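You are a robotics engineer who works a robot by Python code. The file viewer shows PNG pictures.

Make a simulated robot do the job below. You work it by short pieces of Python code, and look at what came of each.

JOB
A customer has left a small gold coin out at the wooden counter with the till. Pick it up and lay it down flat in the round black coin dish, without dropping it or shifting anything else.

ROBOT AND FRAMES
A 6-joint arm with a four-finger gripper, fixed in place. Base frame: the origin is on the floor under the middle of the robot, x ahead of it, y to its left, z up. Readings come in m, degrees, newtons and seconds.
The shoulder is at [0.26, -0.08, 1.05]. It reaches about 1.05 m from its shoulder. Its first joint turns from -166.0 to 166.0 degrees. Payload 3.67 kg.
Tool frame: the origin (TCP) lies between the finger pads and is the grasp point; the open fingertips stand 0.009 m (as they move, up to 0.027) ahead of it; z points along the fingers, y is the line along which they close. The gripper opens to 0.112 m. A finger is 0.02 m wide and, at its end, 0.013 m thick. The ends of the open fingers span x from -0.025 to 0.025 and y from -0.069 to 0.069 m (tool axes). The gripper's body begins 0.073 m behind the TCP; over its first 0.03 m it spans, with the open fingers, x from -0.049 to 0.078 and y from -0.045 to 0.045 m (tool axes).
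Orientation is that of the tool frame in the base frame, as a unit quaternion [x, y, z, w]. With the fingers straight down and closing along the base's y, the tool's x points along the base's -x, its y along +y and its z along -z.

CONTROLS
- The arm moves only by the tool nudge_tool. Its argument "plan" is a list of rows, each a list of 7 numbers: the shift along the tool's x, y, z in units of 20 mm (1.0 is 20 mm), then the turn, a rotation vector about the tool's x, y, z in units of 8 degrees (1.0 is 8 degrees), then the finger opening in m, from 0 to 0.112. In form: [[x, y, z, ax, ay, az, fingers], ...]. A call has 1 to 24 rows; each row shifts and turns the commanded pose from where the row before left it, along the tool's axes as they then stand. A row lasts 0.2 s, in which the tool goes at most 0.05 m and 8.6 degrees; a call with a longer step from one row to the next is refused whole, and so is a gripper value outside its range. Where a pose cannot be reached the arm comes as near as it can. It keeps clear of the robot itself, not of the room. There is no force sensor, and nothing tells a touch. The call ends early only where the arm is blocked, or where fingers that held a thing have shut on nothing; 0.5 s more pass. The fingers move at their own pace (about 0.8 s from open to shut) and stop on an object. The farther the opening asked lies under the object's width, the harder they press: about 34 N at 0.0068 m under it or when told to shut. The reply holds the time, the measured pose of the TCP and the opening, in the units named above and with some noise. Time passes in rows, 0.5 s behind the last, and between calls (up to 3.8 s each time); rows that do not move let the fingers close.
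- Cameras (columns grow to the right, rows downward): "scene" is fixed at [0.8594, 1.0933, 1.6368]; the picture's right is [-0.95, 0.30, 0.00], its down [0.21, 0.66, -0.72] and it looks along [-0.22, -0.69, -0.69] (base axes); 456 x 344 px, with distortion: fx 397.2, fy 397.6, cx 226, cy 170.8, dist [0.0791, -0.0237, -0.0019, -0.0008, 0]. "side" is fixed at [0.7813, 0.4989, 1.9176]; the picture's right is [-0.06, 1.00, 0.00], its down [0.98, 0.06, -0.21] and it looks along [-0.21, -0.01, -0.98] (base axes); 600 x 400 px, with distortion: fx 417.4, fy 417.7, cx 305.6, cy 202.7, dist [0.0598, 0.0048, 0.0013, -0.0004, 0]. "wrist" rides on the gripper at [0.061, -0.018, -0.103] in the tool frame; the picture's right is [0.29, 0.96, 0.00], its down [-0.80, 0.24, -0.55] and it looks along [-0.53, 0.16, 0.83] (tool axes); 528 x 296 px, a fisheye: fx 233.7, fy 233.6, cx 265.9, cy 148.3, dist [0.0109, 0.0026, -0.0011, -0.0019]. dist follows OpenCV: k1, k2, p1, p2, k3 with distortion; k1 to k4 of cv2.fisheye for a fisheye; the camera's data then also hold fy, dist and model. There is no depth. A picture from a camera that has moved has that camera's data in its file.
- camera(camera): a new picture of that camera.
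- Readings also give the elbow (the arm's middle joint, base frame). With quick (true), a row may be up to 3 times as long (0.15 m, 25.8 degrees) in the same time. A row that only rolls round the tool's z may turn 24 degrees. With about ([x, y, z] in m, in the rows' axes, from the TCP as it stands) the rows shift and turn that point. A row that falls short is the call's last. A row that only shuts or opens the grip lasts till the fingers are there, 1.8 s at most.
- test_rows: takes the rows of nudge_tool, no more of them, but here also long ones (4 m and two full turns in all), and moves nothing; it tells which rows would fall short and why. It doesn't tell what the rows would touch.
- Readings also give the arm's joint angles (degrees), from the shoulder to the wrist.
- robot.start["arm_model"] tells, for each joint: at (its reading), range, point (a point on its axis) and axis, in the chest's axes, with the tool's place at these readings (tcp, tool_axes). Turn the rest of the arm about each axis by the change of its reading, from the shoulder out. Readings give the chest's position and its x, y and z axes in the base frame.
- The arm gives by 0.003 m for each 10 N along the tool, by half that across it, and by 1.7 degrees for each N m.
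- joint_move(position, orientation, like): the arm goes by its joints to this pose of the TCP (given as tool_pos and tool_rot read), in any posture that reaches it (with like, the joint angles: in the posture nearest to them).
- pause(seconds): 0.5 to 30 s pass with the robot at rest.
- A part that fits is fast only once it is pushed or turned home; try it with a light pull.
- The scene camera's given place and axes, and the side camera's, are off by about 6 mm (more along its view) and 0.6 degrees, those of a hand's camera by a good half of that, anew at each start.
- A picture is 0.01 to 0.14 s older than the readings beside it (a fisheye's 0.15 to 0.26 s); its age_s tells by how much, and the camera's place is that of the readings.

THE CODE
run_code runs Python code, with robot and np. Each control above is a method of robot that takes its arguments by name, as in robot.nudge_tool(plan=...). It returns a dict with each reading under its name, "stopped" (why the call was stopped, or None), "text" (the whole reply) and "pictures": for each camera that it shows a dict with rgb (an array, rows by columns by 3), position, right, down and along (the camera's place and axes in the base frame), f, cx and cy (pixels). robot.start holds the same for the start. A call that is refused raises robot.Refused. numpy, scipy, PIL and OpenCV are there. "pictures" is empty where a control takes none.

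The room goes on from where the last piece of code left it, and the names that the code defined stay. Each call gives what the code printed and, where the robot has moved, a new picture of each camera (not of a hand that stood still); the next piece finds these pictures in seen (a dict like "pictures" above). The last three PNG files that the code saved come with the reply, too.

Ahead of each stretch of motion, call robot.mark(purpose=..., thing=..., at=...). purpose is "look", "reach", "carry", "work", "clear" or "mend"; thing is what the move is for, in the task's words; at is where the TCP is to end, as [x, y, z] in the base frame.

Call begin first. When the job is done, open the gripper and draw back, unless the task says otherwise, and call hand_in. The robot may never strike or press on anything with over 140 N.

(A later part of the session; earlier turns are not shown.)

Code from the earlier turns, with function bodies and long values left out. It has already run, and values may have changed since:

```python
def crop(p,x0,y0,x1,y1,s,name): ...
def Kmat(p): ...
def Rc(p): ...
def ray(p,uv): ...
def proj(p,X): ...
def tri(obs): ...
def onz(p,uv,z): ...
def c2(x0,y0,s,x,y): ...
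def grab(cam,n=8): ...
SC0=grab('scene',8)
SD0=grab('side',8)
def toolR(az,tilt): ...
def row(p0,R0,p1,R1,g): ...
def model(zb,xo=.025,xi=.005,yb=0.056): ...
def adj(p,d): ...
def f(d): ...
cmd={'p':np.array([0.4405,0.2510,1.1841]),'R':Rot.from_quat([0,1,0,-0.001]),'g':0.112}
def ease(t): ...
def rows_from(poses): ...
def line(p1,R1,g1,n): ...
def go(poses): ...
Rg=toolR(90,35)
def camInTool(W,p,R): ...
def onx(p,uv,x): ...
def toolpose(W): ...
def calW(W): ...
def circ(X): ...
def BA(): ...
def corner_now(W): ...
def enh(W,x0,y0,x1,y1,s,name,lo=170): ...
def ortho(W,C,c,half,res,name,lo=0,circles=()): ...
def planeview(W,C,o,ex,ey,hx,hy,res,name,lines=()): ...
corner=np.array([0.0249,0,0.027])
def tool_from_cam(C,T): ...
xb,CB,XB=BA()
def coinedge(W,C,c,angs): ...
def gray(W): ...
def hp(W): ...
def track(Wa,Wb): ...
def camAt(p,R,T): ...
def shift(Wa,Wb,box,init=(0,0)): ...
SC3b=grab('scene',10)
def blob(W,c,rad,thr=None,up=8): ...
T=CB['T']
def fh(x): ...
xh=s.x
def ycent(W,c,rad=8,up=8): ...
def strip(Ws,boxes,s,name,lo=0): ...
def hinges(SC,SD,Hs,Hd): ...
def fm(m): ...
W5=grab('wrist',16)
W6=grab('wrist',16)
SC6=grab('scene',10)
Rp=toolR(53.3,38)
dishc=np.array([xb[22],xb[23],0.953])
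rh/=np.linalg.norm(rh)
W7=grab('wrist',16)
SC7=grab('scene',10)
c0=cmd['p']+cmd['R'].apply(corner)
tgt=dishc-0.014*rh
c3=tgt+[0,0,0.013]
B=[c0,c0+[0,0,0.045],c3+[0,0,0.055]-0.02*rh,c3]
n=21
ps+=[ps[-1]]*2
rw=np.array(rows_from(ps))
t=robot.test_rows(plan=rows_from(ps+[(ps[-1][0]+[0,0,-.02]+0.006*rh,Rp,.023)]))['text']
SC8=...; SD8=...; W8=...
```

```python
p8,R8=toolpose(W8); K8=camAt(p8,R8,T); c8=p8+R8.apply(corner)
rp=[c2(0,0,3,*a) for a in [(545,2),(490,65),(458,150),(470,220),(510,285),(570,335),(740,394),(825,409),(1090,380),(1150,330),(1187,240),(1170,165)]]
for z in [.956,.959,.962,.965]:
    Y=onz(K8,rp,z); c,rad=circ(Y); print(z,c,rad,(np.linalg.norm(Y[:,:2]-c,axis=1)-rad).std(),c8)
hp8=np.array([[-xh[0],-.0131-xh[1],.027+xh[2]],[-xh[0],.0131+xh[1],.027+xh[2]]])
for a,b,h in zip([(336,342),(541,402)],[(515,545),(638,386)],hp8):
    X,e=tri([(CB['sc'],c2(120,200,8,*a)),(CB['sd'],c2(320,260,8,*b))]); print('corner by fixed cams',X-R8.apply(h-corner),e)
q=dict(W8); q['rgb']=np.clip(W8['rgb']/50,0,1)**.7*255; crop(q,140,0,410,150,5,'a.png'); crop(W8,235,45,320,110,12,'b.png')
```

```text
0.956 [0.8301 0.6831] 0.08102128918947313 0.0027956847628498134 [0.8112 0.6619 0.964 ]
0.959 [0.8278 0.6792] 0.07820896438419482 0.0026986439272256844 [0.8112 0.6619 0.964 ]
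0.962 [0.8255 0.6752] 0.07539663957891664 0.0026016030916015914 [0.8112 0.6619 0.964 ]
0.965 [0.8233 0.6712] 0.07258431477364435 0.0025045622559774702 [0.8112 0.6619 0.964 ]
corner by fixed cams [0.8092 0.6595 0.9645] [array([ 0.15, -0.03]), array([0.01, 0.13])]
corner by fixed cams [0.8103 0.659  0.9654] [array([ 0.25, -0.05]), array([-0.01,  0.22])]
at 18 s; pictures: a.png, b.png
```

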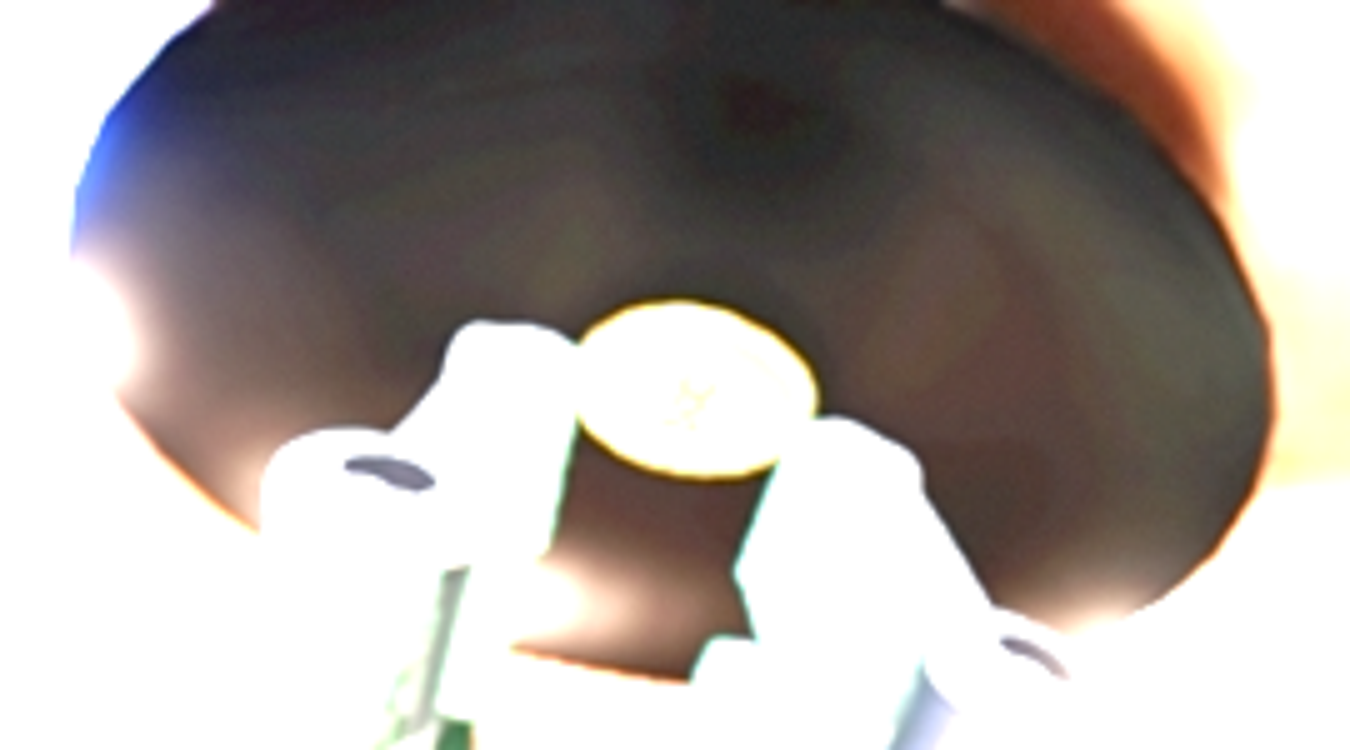

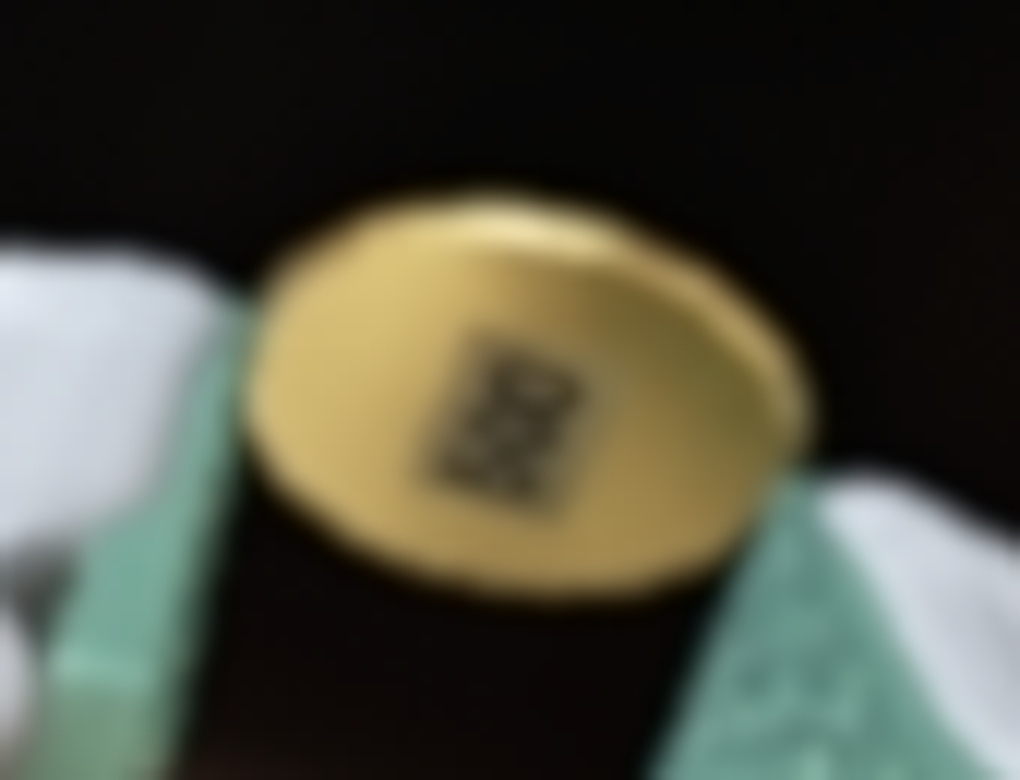

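```python
Rq=toolR(53.3,36)
cc=cmd['p']+cmd['R'].apply(corner)+[0,0,-0.012]
ps=line(cc-Rq.apply(corner),Rq,0.023,7); ps+=[ps[-1]]
t=robot.test_rows(plan=rows_from(ps))['text'];print(t)
def hingecorner(SC,SD,W,guess):
    R=toolpose(W)[1]; out=[]
    for h in hp8:
        X=guess+R.apply(h-corner); us=[]
        for cam,im,ref,u0 in [('sc',SC,SC8,c2(120,200,8,*[(336,342),(541,402)][int(h[1]>0)])),('sd',SD,SD8,c2(320,260,8,*[(515,545),(638,386)][int(h[1]>0)]))]:
            k=4 if cam=='sc' else 3; x,y=np.round(u0).astype(int)
            s,e=shift(ref,im,(x-k,y-k,x+k+1,y+k+1),proj(CB[cam],X)-u0); us.append((CB[cam],u0+s))
        X,e=tri(us); out.append(X-R.apply(h-corner))
    return np.array(out)
if 'every row' in t:
    r=go(ps)
    W9=grab('wrist',16); SC9=grab('scene',10); SD9=grab('side',8)
    print('read move',(corner_now(W9)-corner_now(W8))*1000,'coin',shift(W8,W9,(258,60,302,96)))
    g8=np.array([.8098,.6593,.965]); h9=hingecorner(SC9,SD9,W9,g8+corner_now(W9)-corner_now(W8)); print(h9)
    crop(W9,140,0,410,150,5,'a.png'); crop(SC9,120,200,240,320,8,'b.png')
```

```text
every row is in reach
clock: 19.6
tool_pos: [0.8149, 0.6648, 0.991]
tool_rot: [-0.426, 0.85, 0.138, 0.278]
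finger_gap: 0.0256
joint angles: [-58.4, 66.6, 0.0, 29.8, -4.5, 47.5, 7.2]
elbow: [0.4727, 0.265, 1.1799]
joints allow a turn about the tool's z of: [160.0, -180.0]
chest position: [0.2623, 0.0014, 1.0486]
chest axes: [[1.0, 0.0, -0.0015], [0.0, 1.0, -0.0015], [0.0015, 0.0015, 1.0]]
stopped None cmd [0.816  0.6639 0.9905] meas-cmd mm [-1.12    0.9435  0.5207] deg [ 0.0484 -0.1974 -0.1041]
read move [  1.1043  -2.2568 -10.508 ] coin (array([0.1735, 0.4031]), 10.5)
[[0.8108 0.6603 0.9528]
 [0.8119 0.6596 0.9533]]
at 20 s; pictures: scene, wrist, side, a.png, b.png
```

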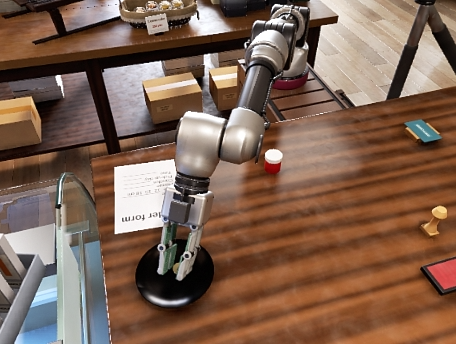

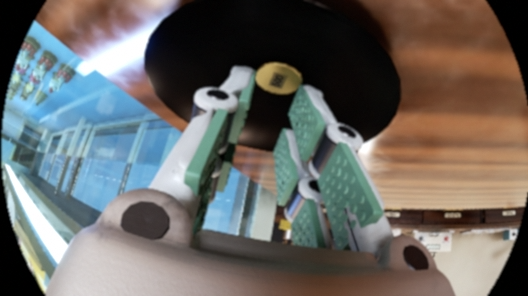

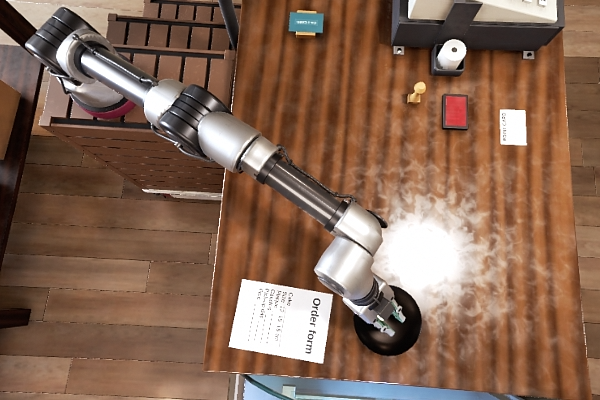

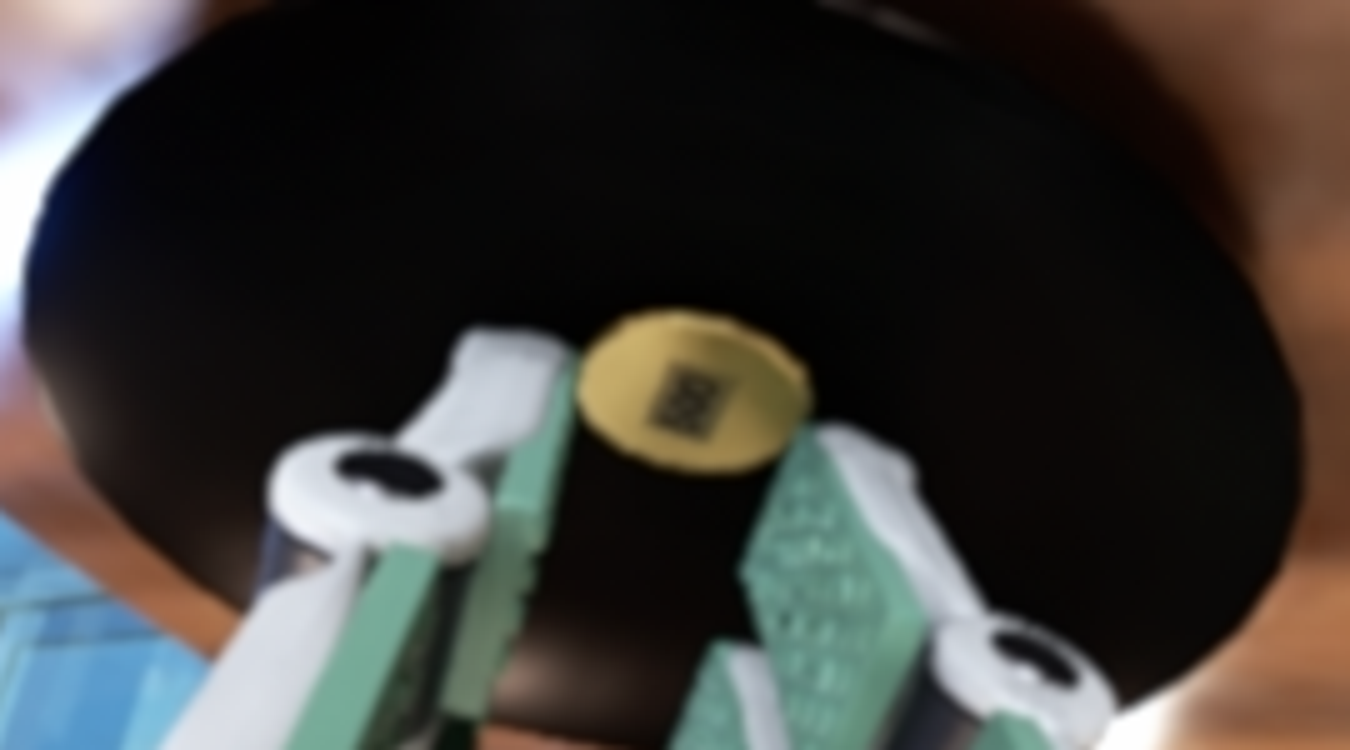

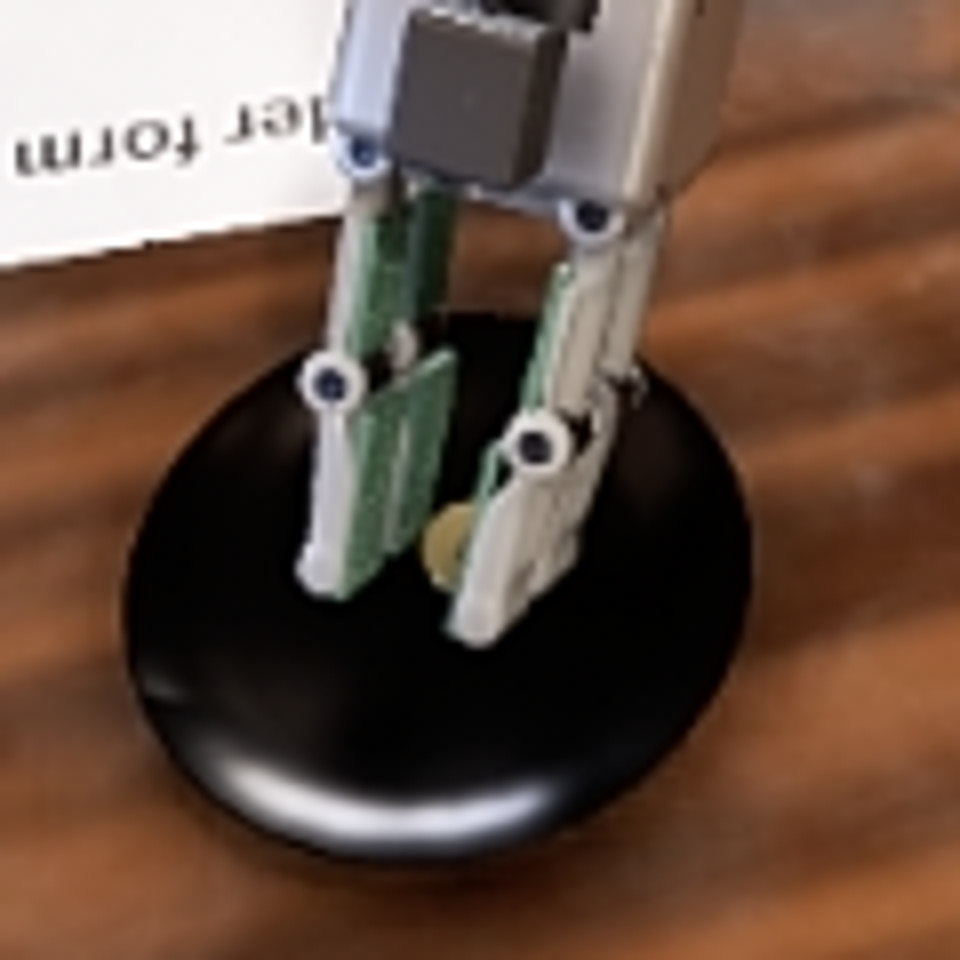

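```python
strip([W8,W9],[(222,50,330,108)],7,'a.png')
def g_(W,m):
    q=dict(W); q['rgb']=np.clip(W['rgb']/m,0,1)**.7*255; return q
strip([g_(W8,40),g_(W9,40)],[(200,10,350,130)],5,'b.png')
print('label',shift(W8,W9,(268,72,287,88)),'hinges',shift(W8,W9,(200,88,236,104)),shift(W8,W9,(332,124,358,142)))
strip([g_(SC8,120),g_(SC9,120)],[(150,245,205,300)],13,'c.png')
```

```text
label (array([ 0.2333, -0.2582]), 6.2) hinges (array([-0.0326,  0.0181]), 1.7) (array([0.0786, 0.2101]), 22.4)
at 20 s; pictures: a.png, b.png, c.png
```

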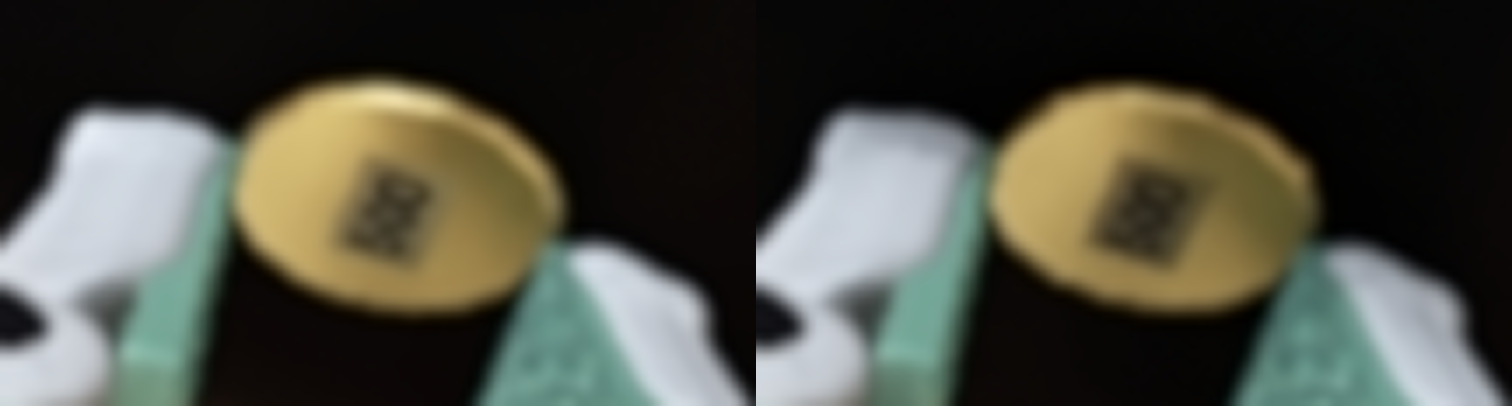

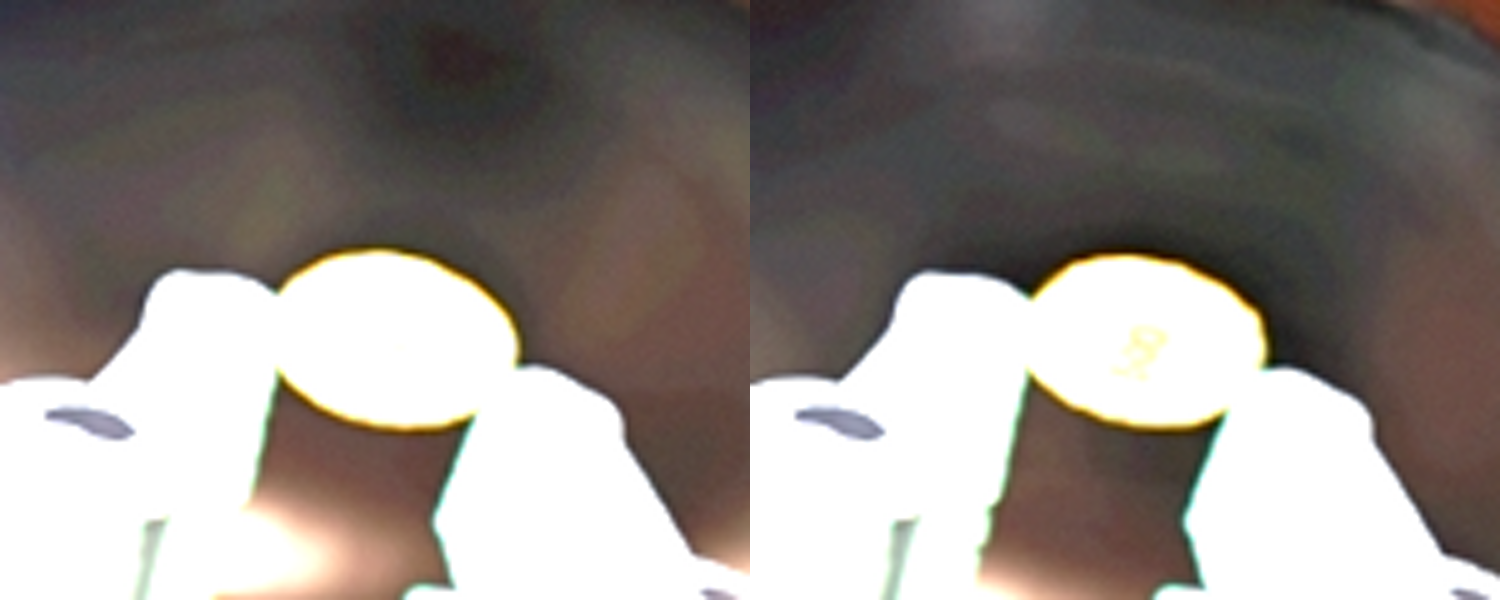

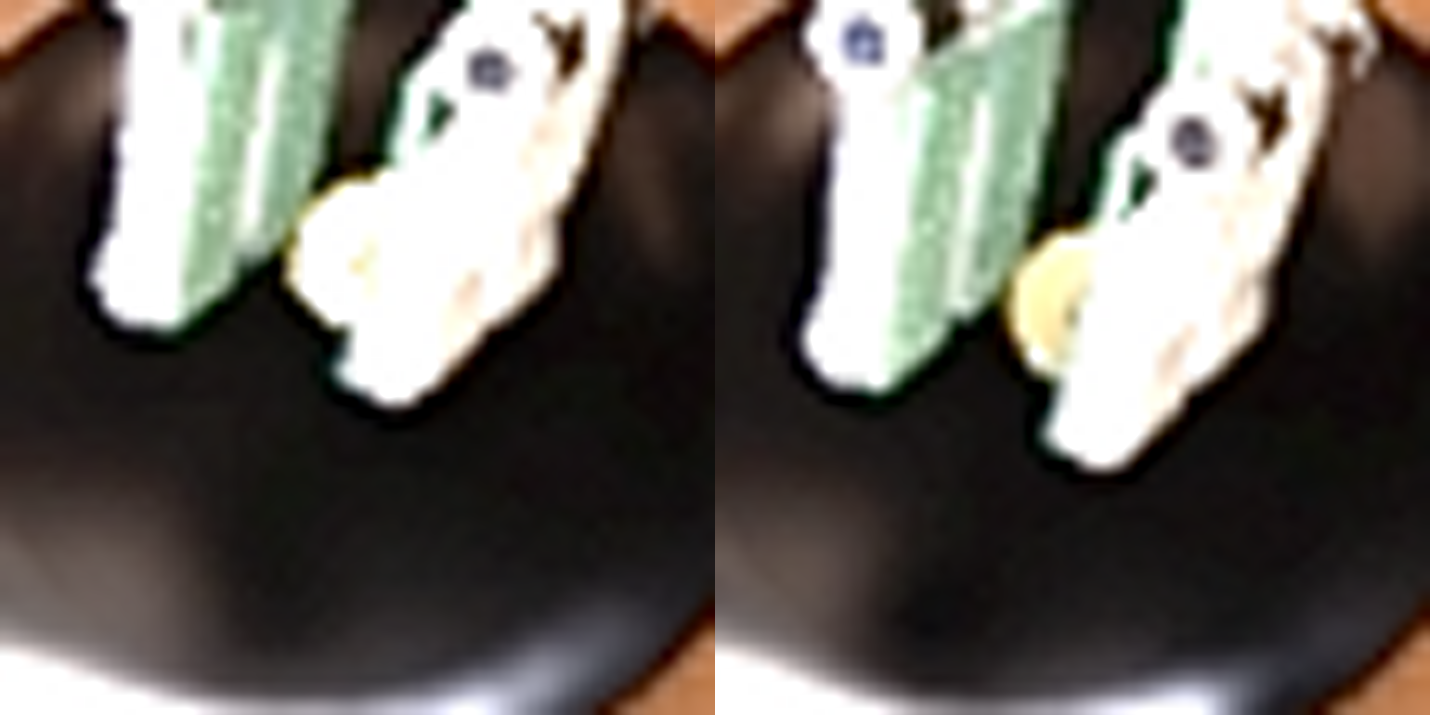

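```python
ps=line(cmd['p']+[0,0,-0.002],Rq,0.023,2); ps+=[ps[-1]]
r=go(ps)
W10=grab('wrist',16); SC10=grab('scene',10); SD10=grab('side',8)
print('read move',(corner_now(W10)-corner_now(W9))*1000,'coin',shift(W9,W10,(258,60,302,96)))
h10=hingecorner(SC10,SD10,W10,h9.mean(0)+[0,0,-.001]); print(h10,(h10-h9)*1000)
print('scene fingers',shift(SC9,SC10,(156,240,200,282)),'exp',proj(CB['sc'],g8+[0,0,-.002])-proj(CB['sc'],g8))
K9=camAt(*toolpose(W9),T)
for box in [(150,95,180,122),(246,142,272,156),(372,110,402,140)]:
    u=np.array([box[0]+box[2],box[1]+box[3]])/2; X=onz(K9,u,.962); print('rim',shift(W9,W10,box),'exp',proj(K9,X+[0,0,.002])-u)
strip([W9,W10],[(222,50,330,108)],7,'a.png'); strip([g_(W9,40),g_(W10,40)],[(200,10,350,160)],5,'b.png')
```

```text
clock: 20.3
tool_pos: [0.8144, 0.6644, 0.9908]
tool_rot: [-0.425, 0.85, 0.139, 0.28]
finger_gap: 0.0256
joint angles: [-58.4, 66.1, 0.0, 31.0, -4.5, 46.6, 7.4]
elbow: [0.4706, 0.2626, 1.1836]
joints allow a turn about the tool's z of: [160.0, -180.0]
chest position: [0.2623, 0.0013, 1.0487]
chest axes: [[1.0, 0.0, -0.0015], [0.0, 1.0, -0.0014], [0.0015, 0.0014, 1.0]]
stopped None cmd [0.816  0.6639 0.9885] meas-cmd mm [-1.62    0.5435  2.3207] deg [ 0.2751 -0.3273 -0.2016]
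read move [0.5465 0.0884 0.6566] coin (array([0.0527, 0.0615]), 5.8)
[[0.8101 0.6597 0.9527]
 [0.8113 0.659  0.953 ]] [[-0.654  -0.6345 -0.1485]
 [-0.6138 -0.5573 -0.3254]]
scene fingers (array([ 0.2995, -0.3399]), 5.6) exp [0.0758 0.5809]
rim (array([-0.5515,  0.1791]), 1.4) exp [-0.877  2.281]
rim (array([-0.8402,  0.3442]), 1.9) exp [-0.3983  2.0645]
rim (array([-0.8668,  0.4306]), 1.9) exp [0.1634 2.8451]
at 20 s; pictures: scene, wrist, side, a.png, b.png
```

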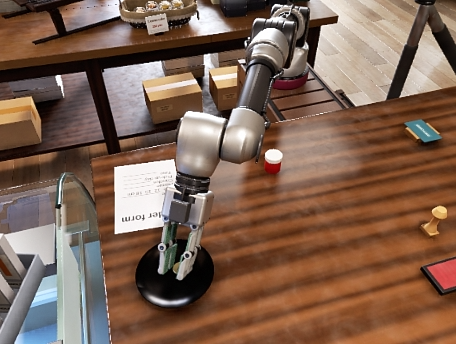

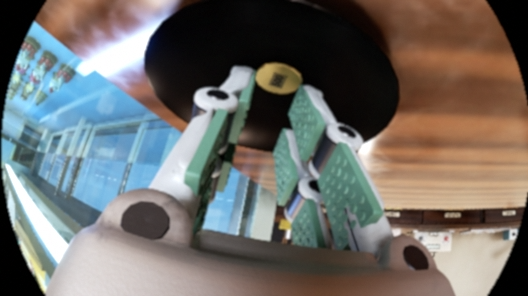

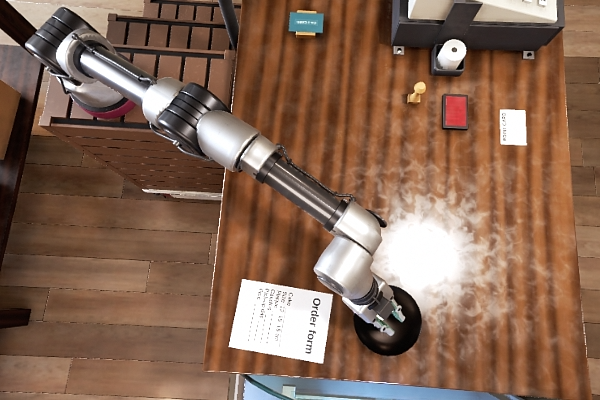

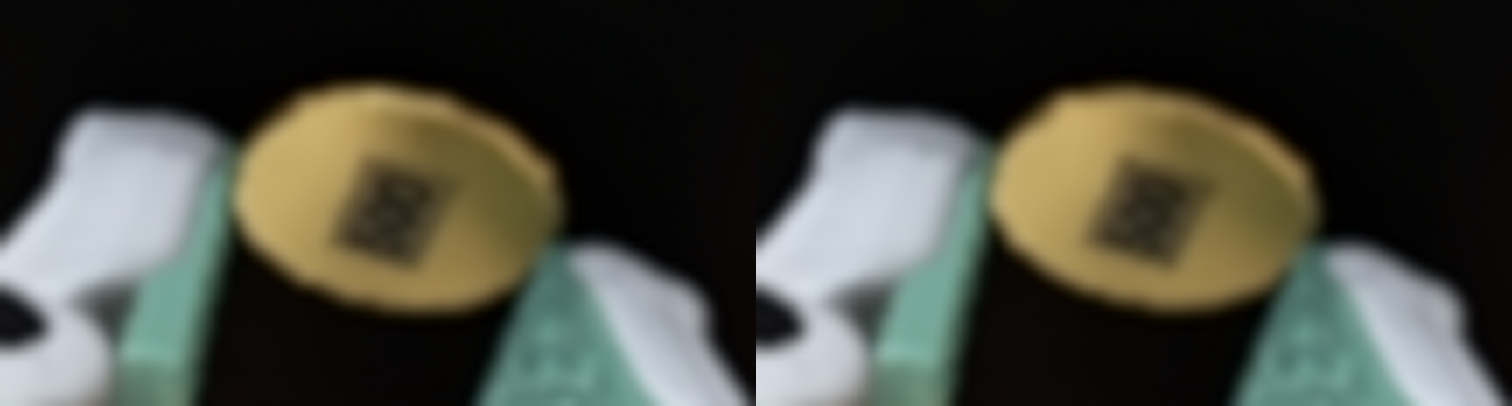

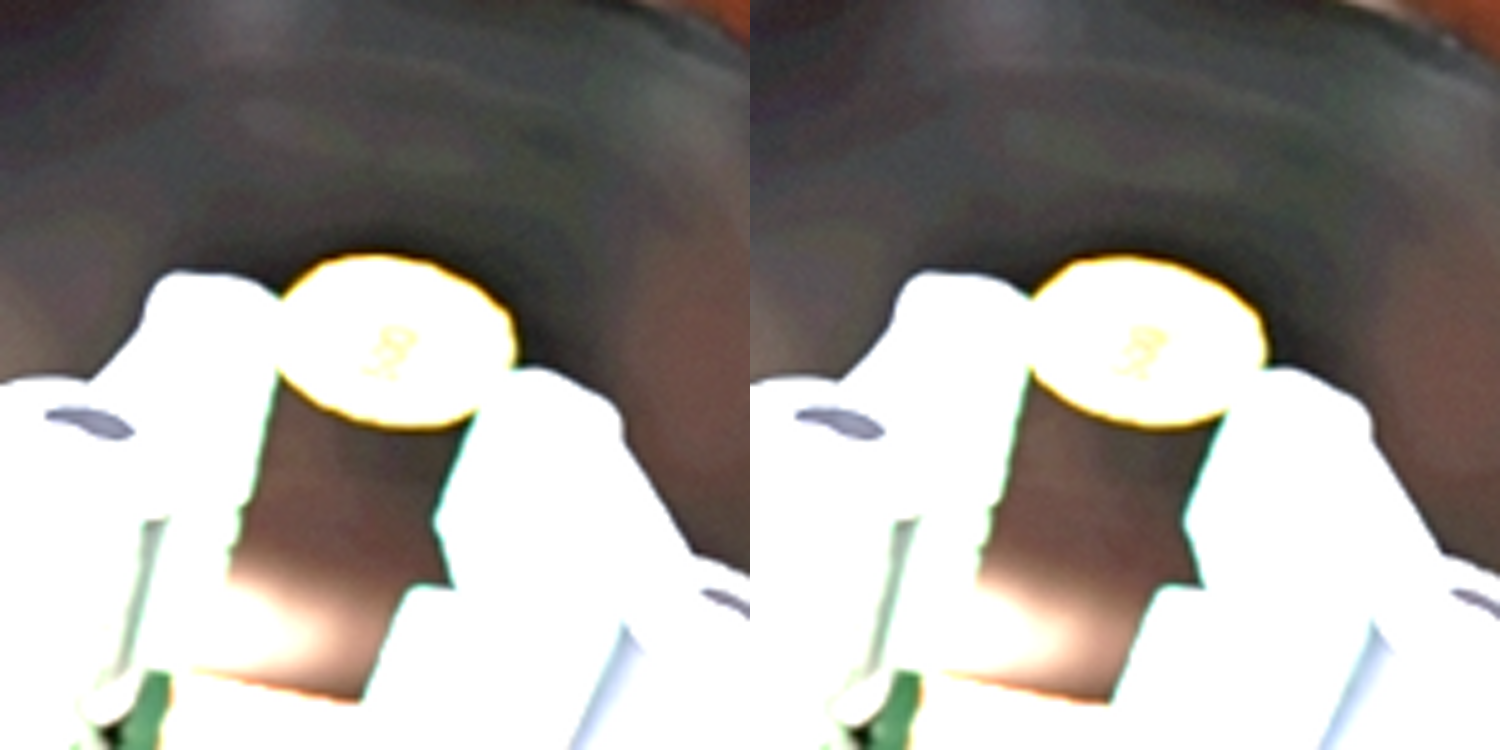

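```python
pa_=cmd['p']+[0,0,0.0015]; pe=pa_+[0,0,0.13]-0.10*rh
ps=[(pa_,Rq,0.023),(pa_,Rq,0.036),(pa_,Rq,0.036)]
Bz=[pa_,pa_+[0,0,0.05]-0.012*rh,pe]; n=11
for i in range(1,n+1):
    u=ease(i/n); ps.append(((1-u)**2*Bz[0]+2*u*(1-u)*Bz[1]+u*u*Bz[2],Rq,0.036+0.076*min(1,max(0,(i-2)/7))))
t=robot.test_rows(plan=rows_from(ps))['text'];print(t)
if 'every row' in t:
    robot.mark(purpose='clear',thing='gold coin',at=[float(v) for v in pe])
    r=go([(a,b,min(g,0.112)) for a,b,g in ps])
    WE=grab('wrist',6); SCE=grab('scene',8); SDE=grab('side',8)
    crop(SCE,120,220,230,320,8,'a.png'); crop(SDE,330,270,440,370,8,'b.png'); strip([SC0,SCE],[(250,135,300,185)],12,'c.png')
    print('jar',shift(SC0,SCE,(262,160,284,176)),'dish',shift(SC0,SCE,(130,285,220,315)),shift(SD0,SDE,(385,335,428,360)))
```

```text
every row is in reach
clock: 24.0
tool_pos: [0.756, 0.585, 1.1213]
tool_rot: [-0.425, 0.851, 0.139, 0.276]
finger_gap: 0.112
joint angles: [-59.2, 40.6, 0.0, 61.2, -5.2, 42.3, 8.8]
elbow: [0.4126, 0.1827, 1.3473]
joints allow a turn about the tool's z of: [160.0, -180.0]
chest position: [0.2623, 0.0012, 1.0486]
chest axes: [[1.0, 0.0, -0.0015], [0.0, 1.0, -0.0013], [0.0015, 0.0013, 1.0]]
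stopped None cmd [0.7561 0.5838 1.12  ] meas-cmd mm [-0.1486  1.2398  1.3207] deg [ 0.0638  0.0938 -0.187 ]
jar (array([-0.2204, -0.3575]), 20.4) dish (array([-0.0083,  0.0144]), 1.9) (array([ 0.1117, -0.0654]), 1.9)
at 24 s; pictures: scene, wrist, side, a.png, b.png, c.png
```

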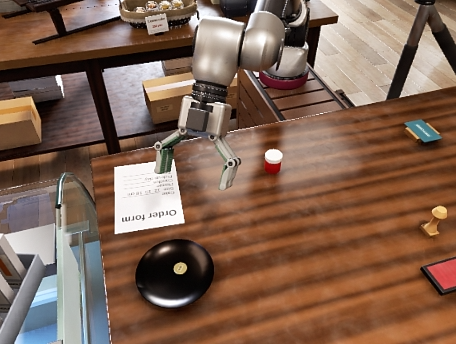

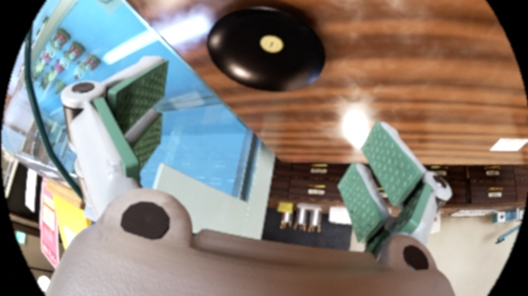

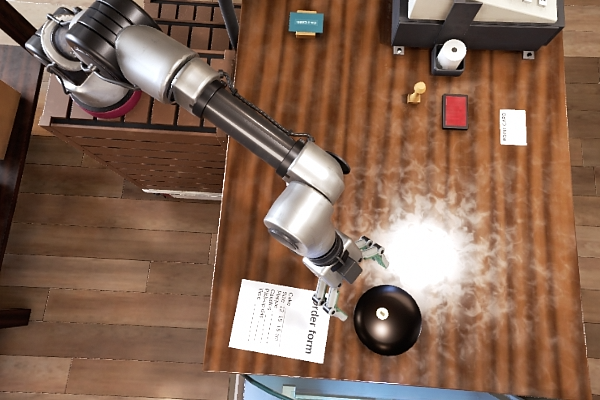

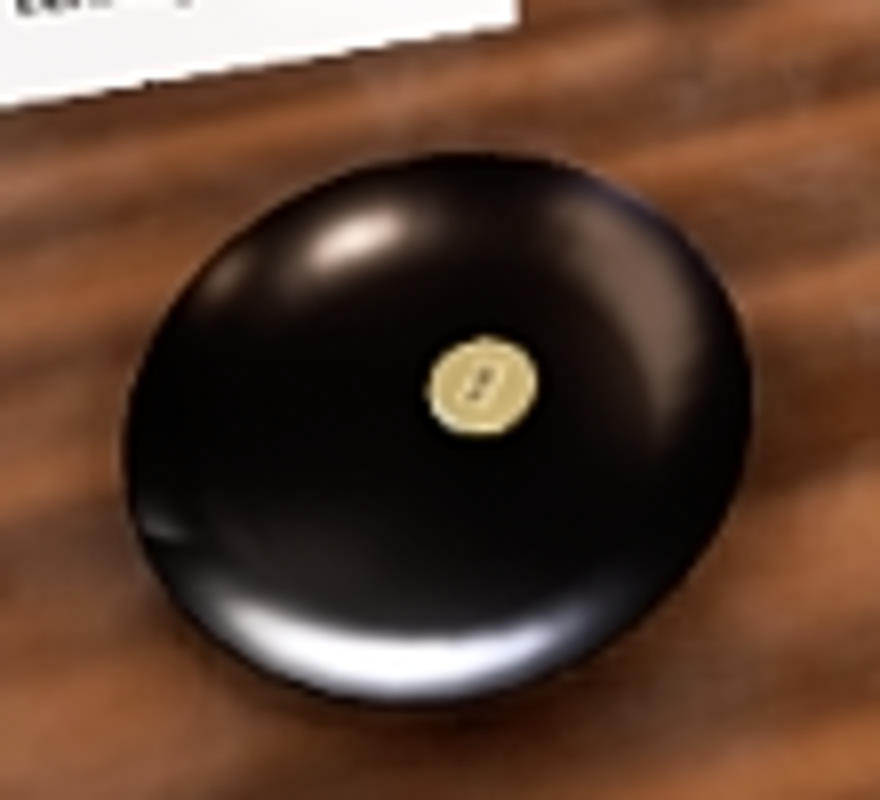

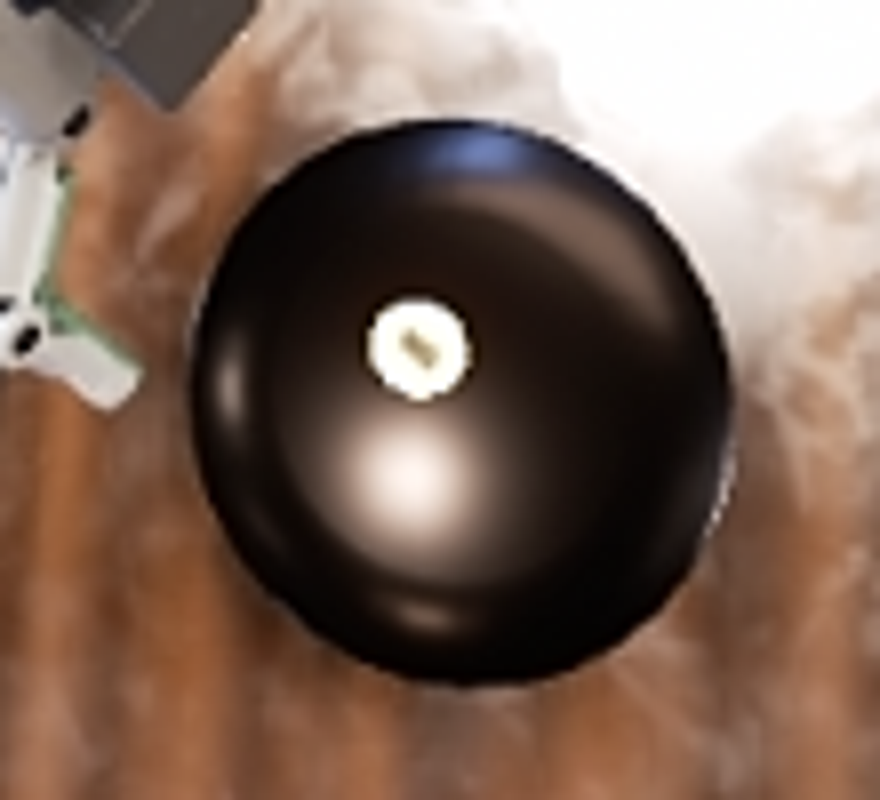

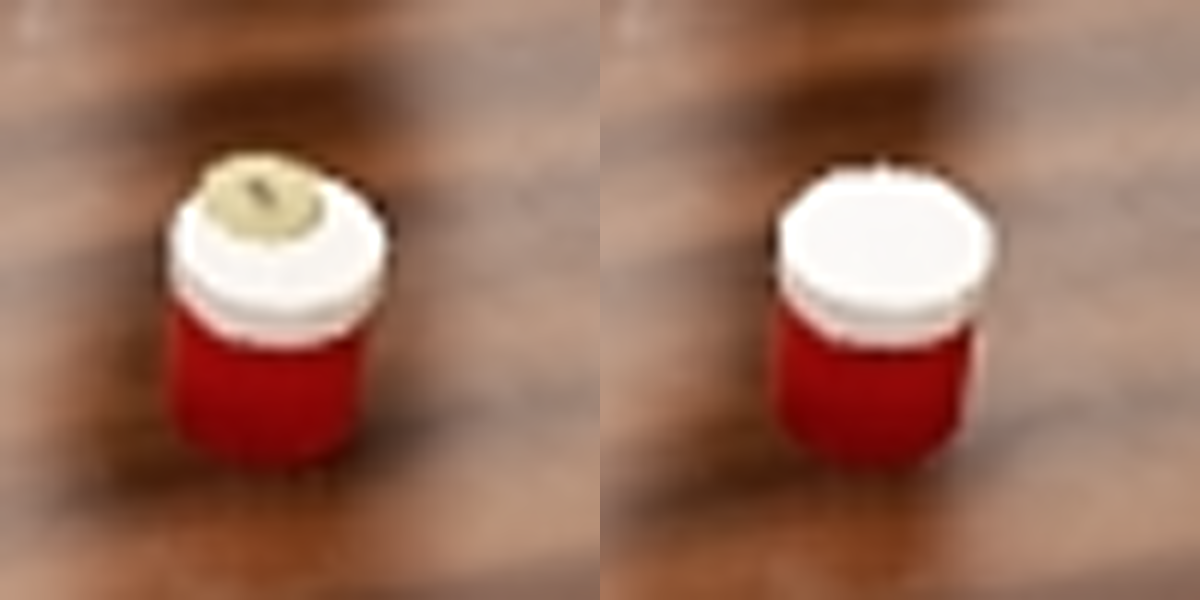

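Request:
hand_in()

```text
Handed in.
```

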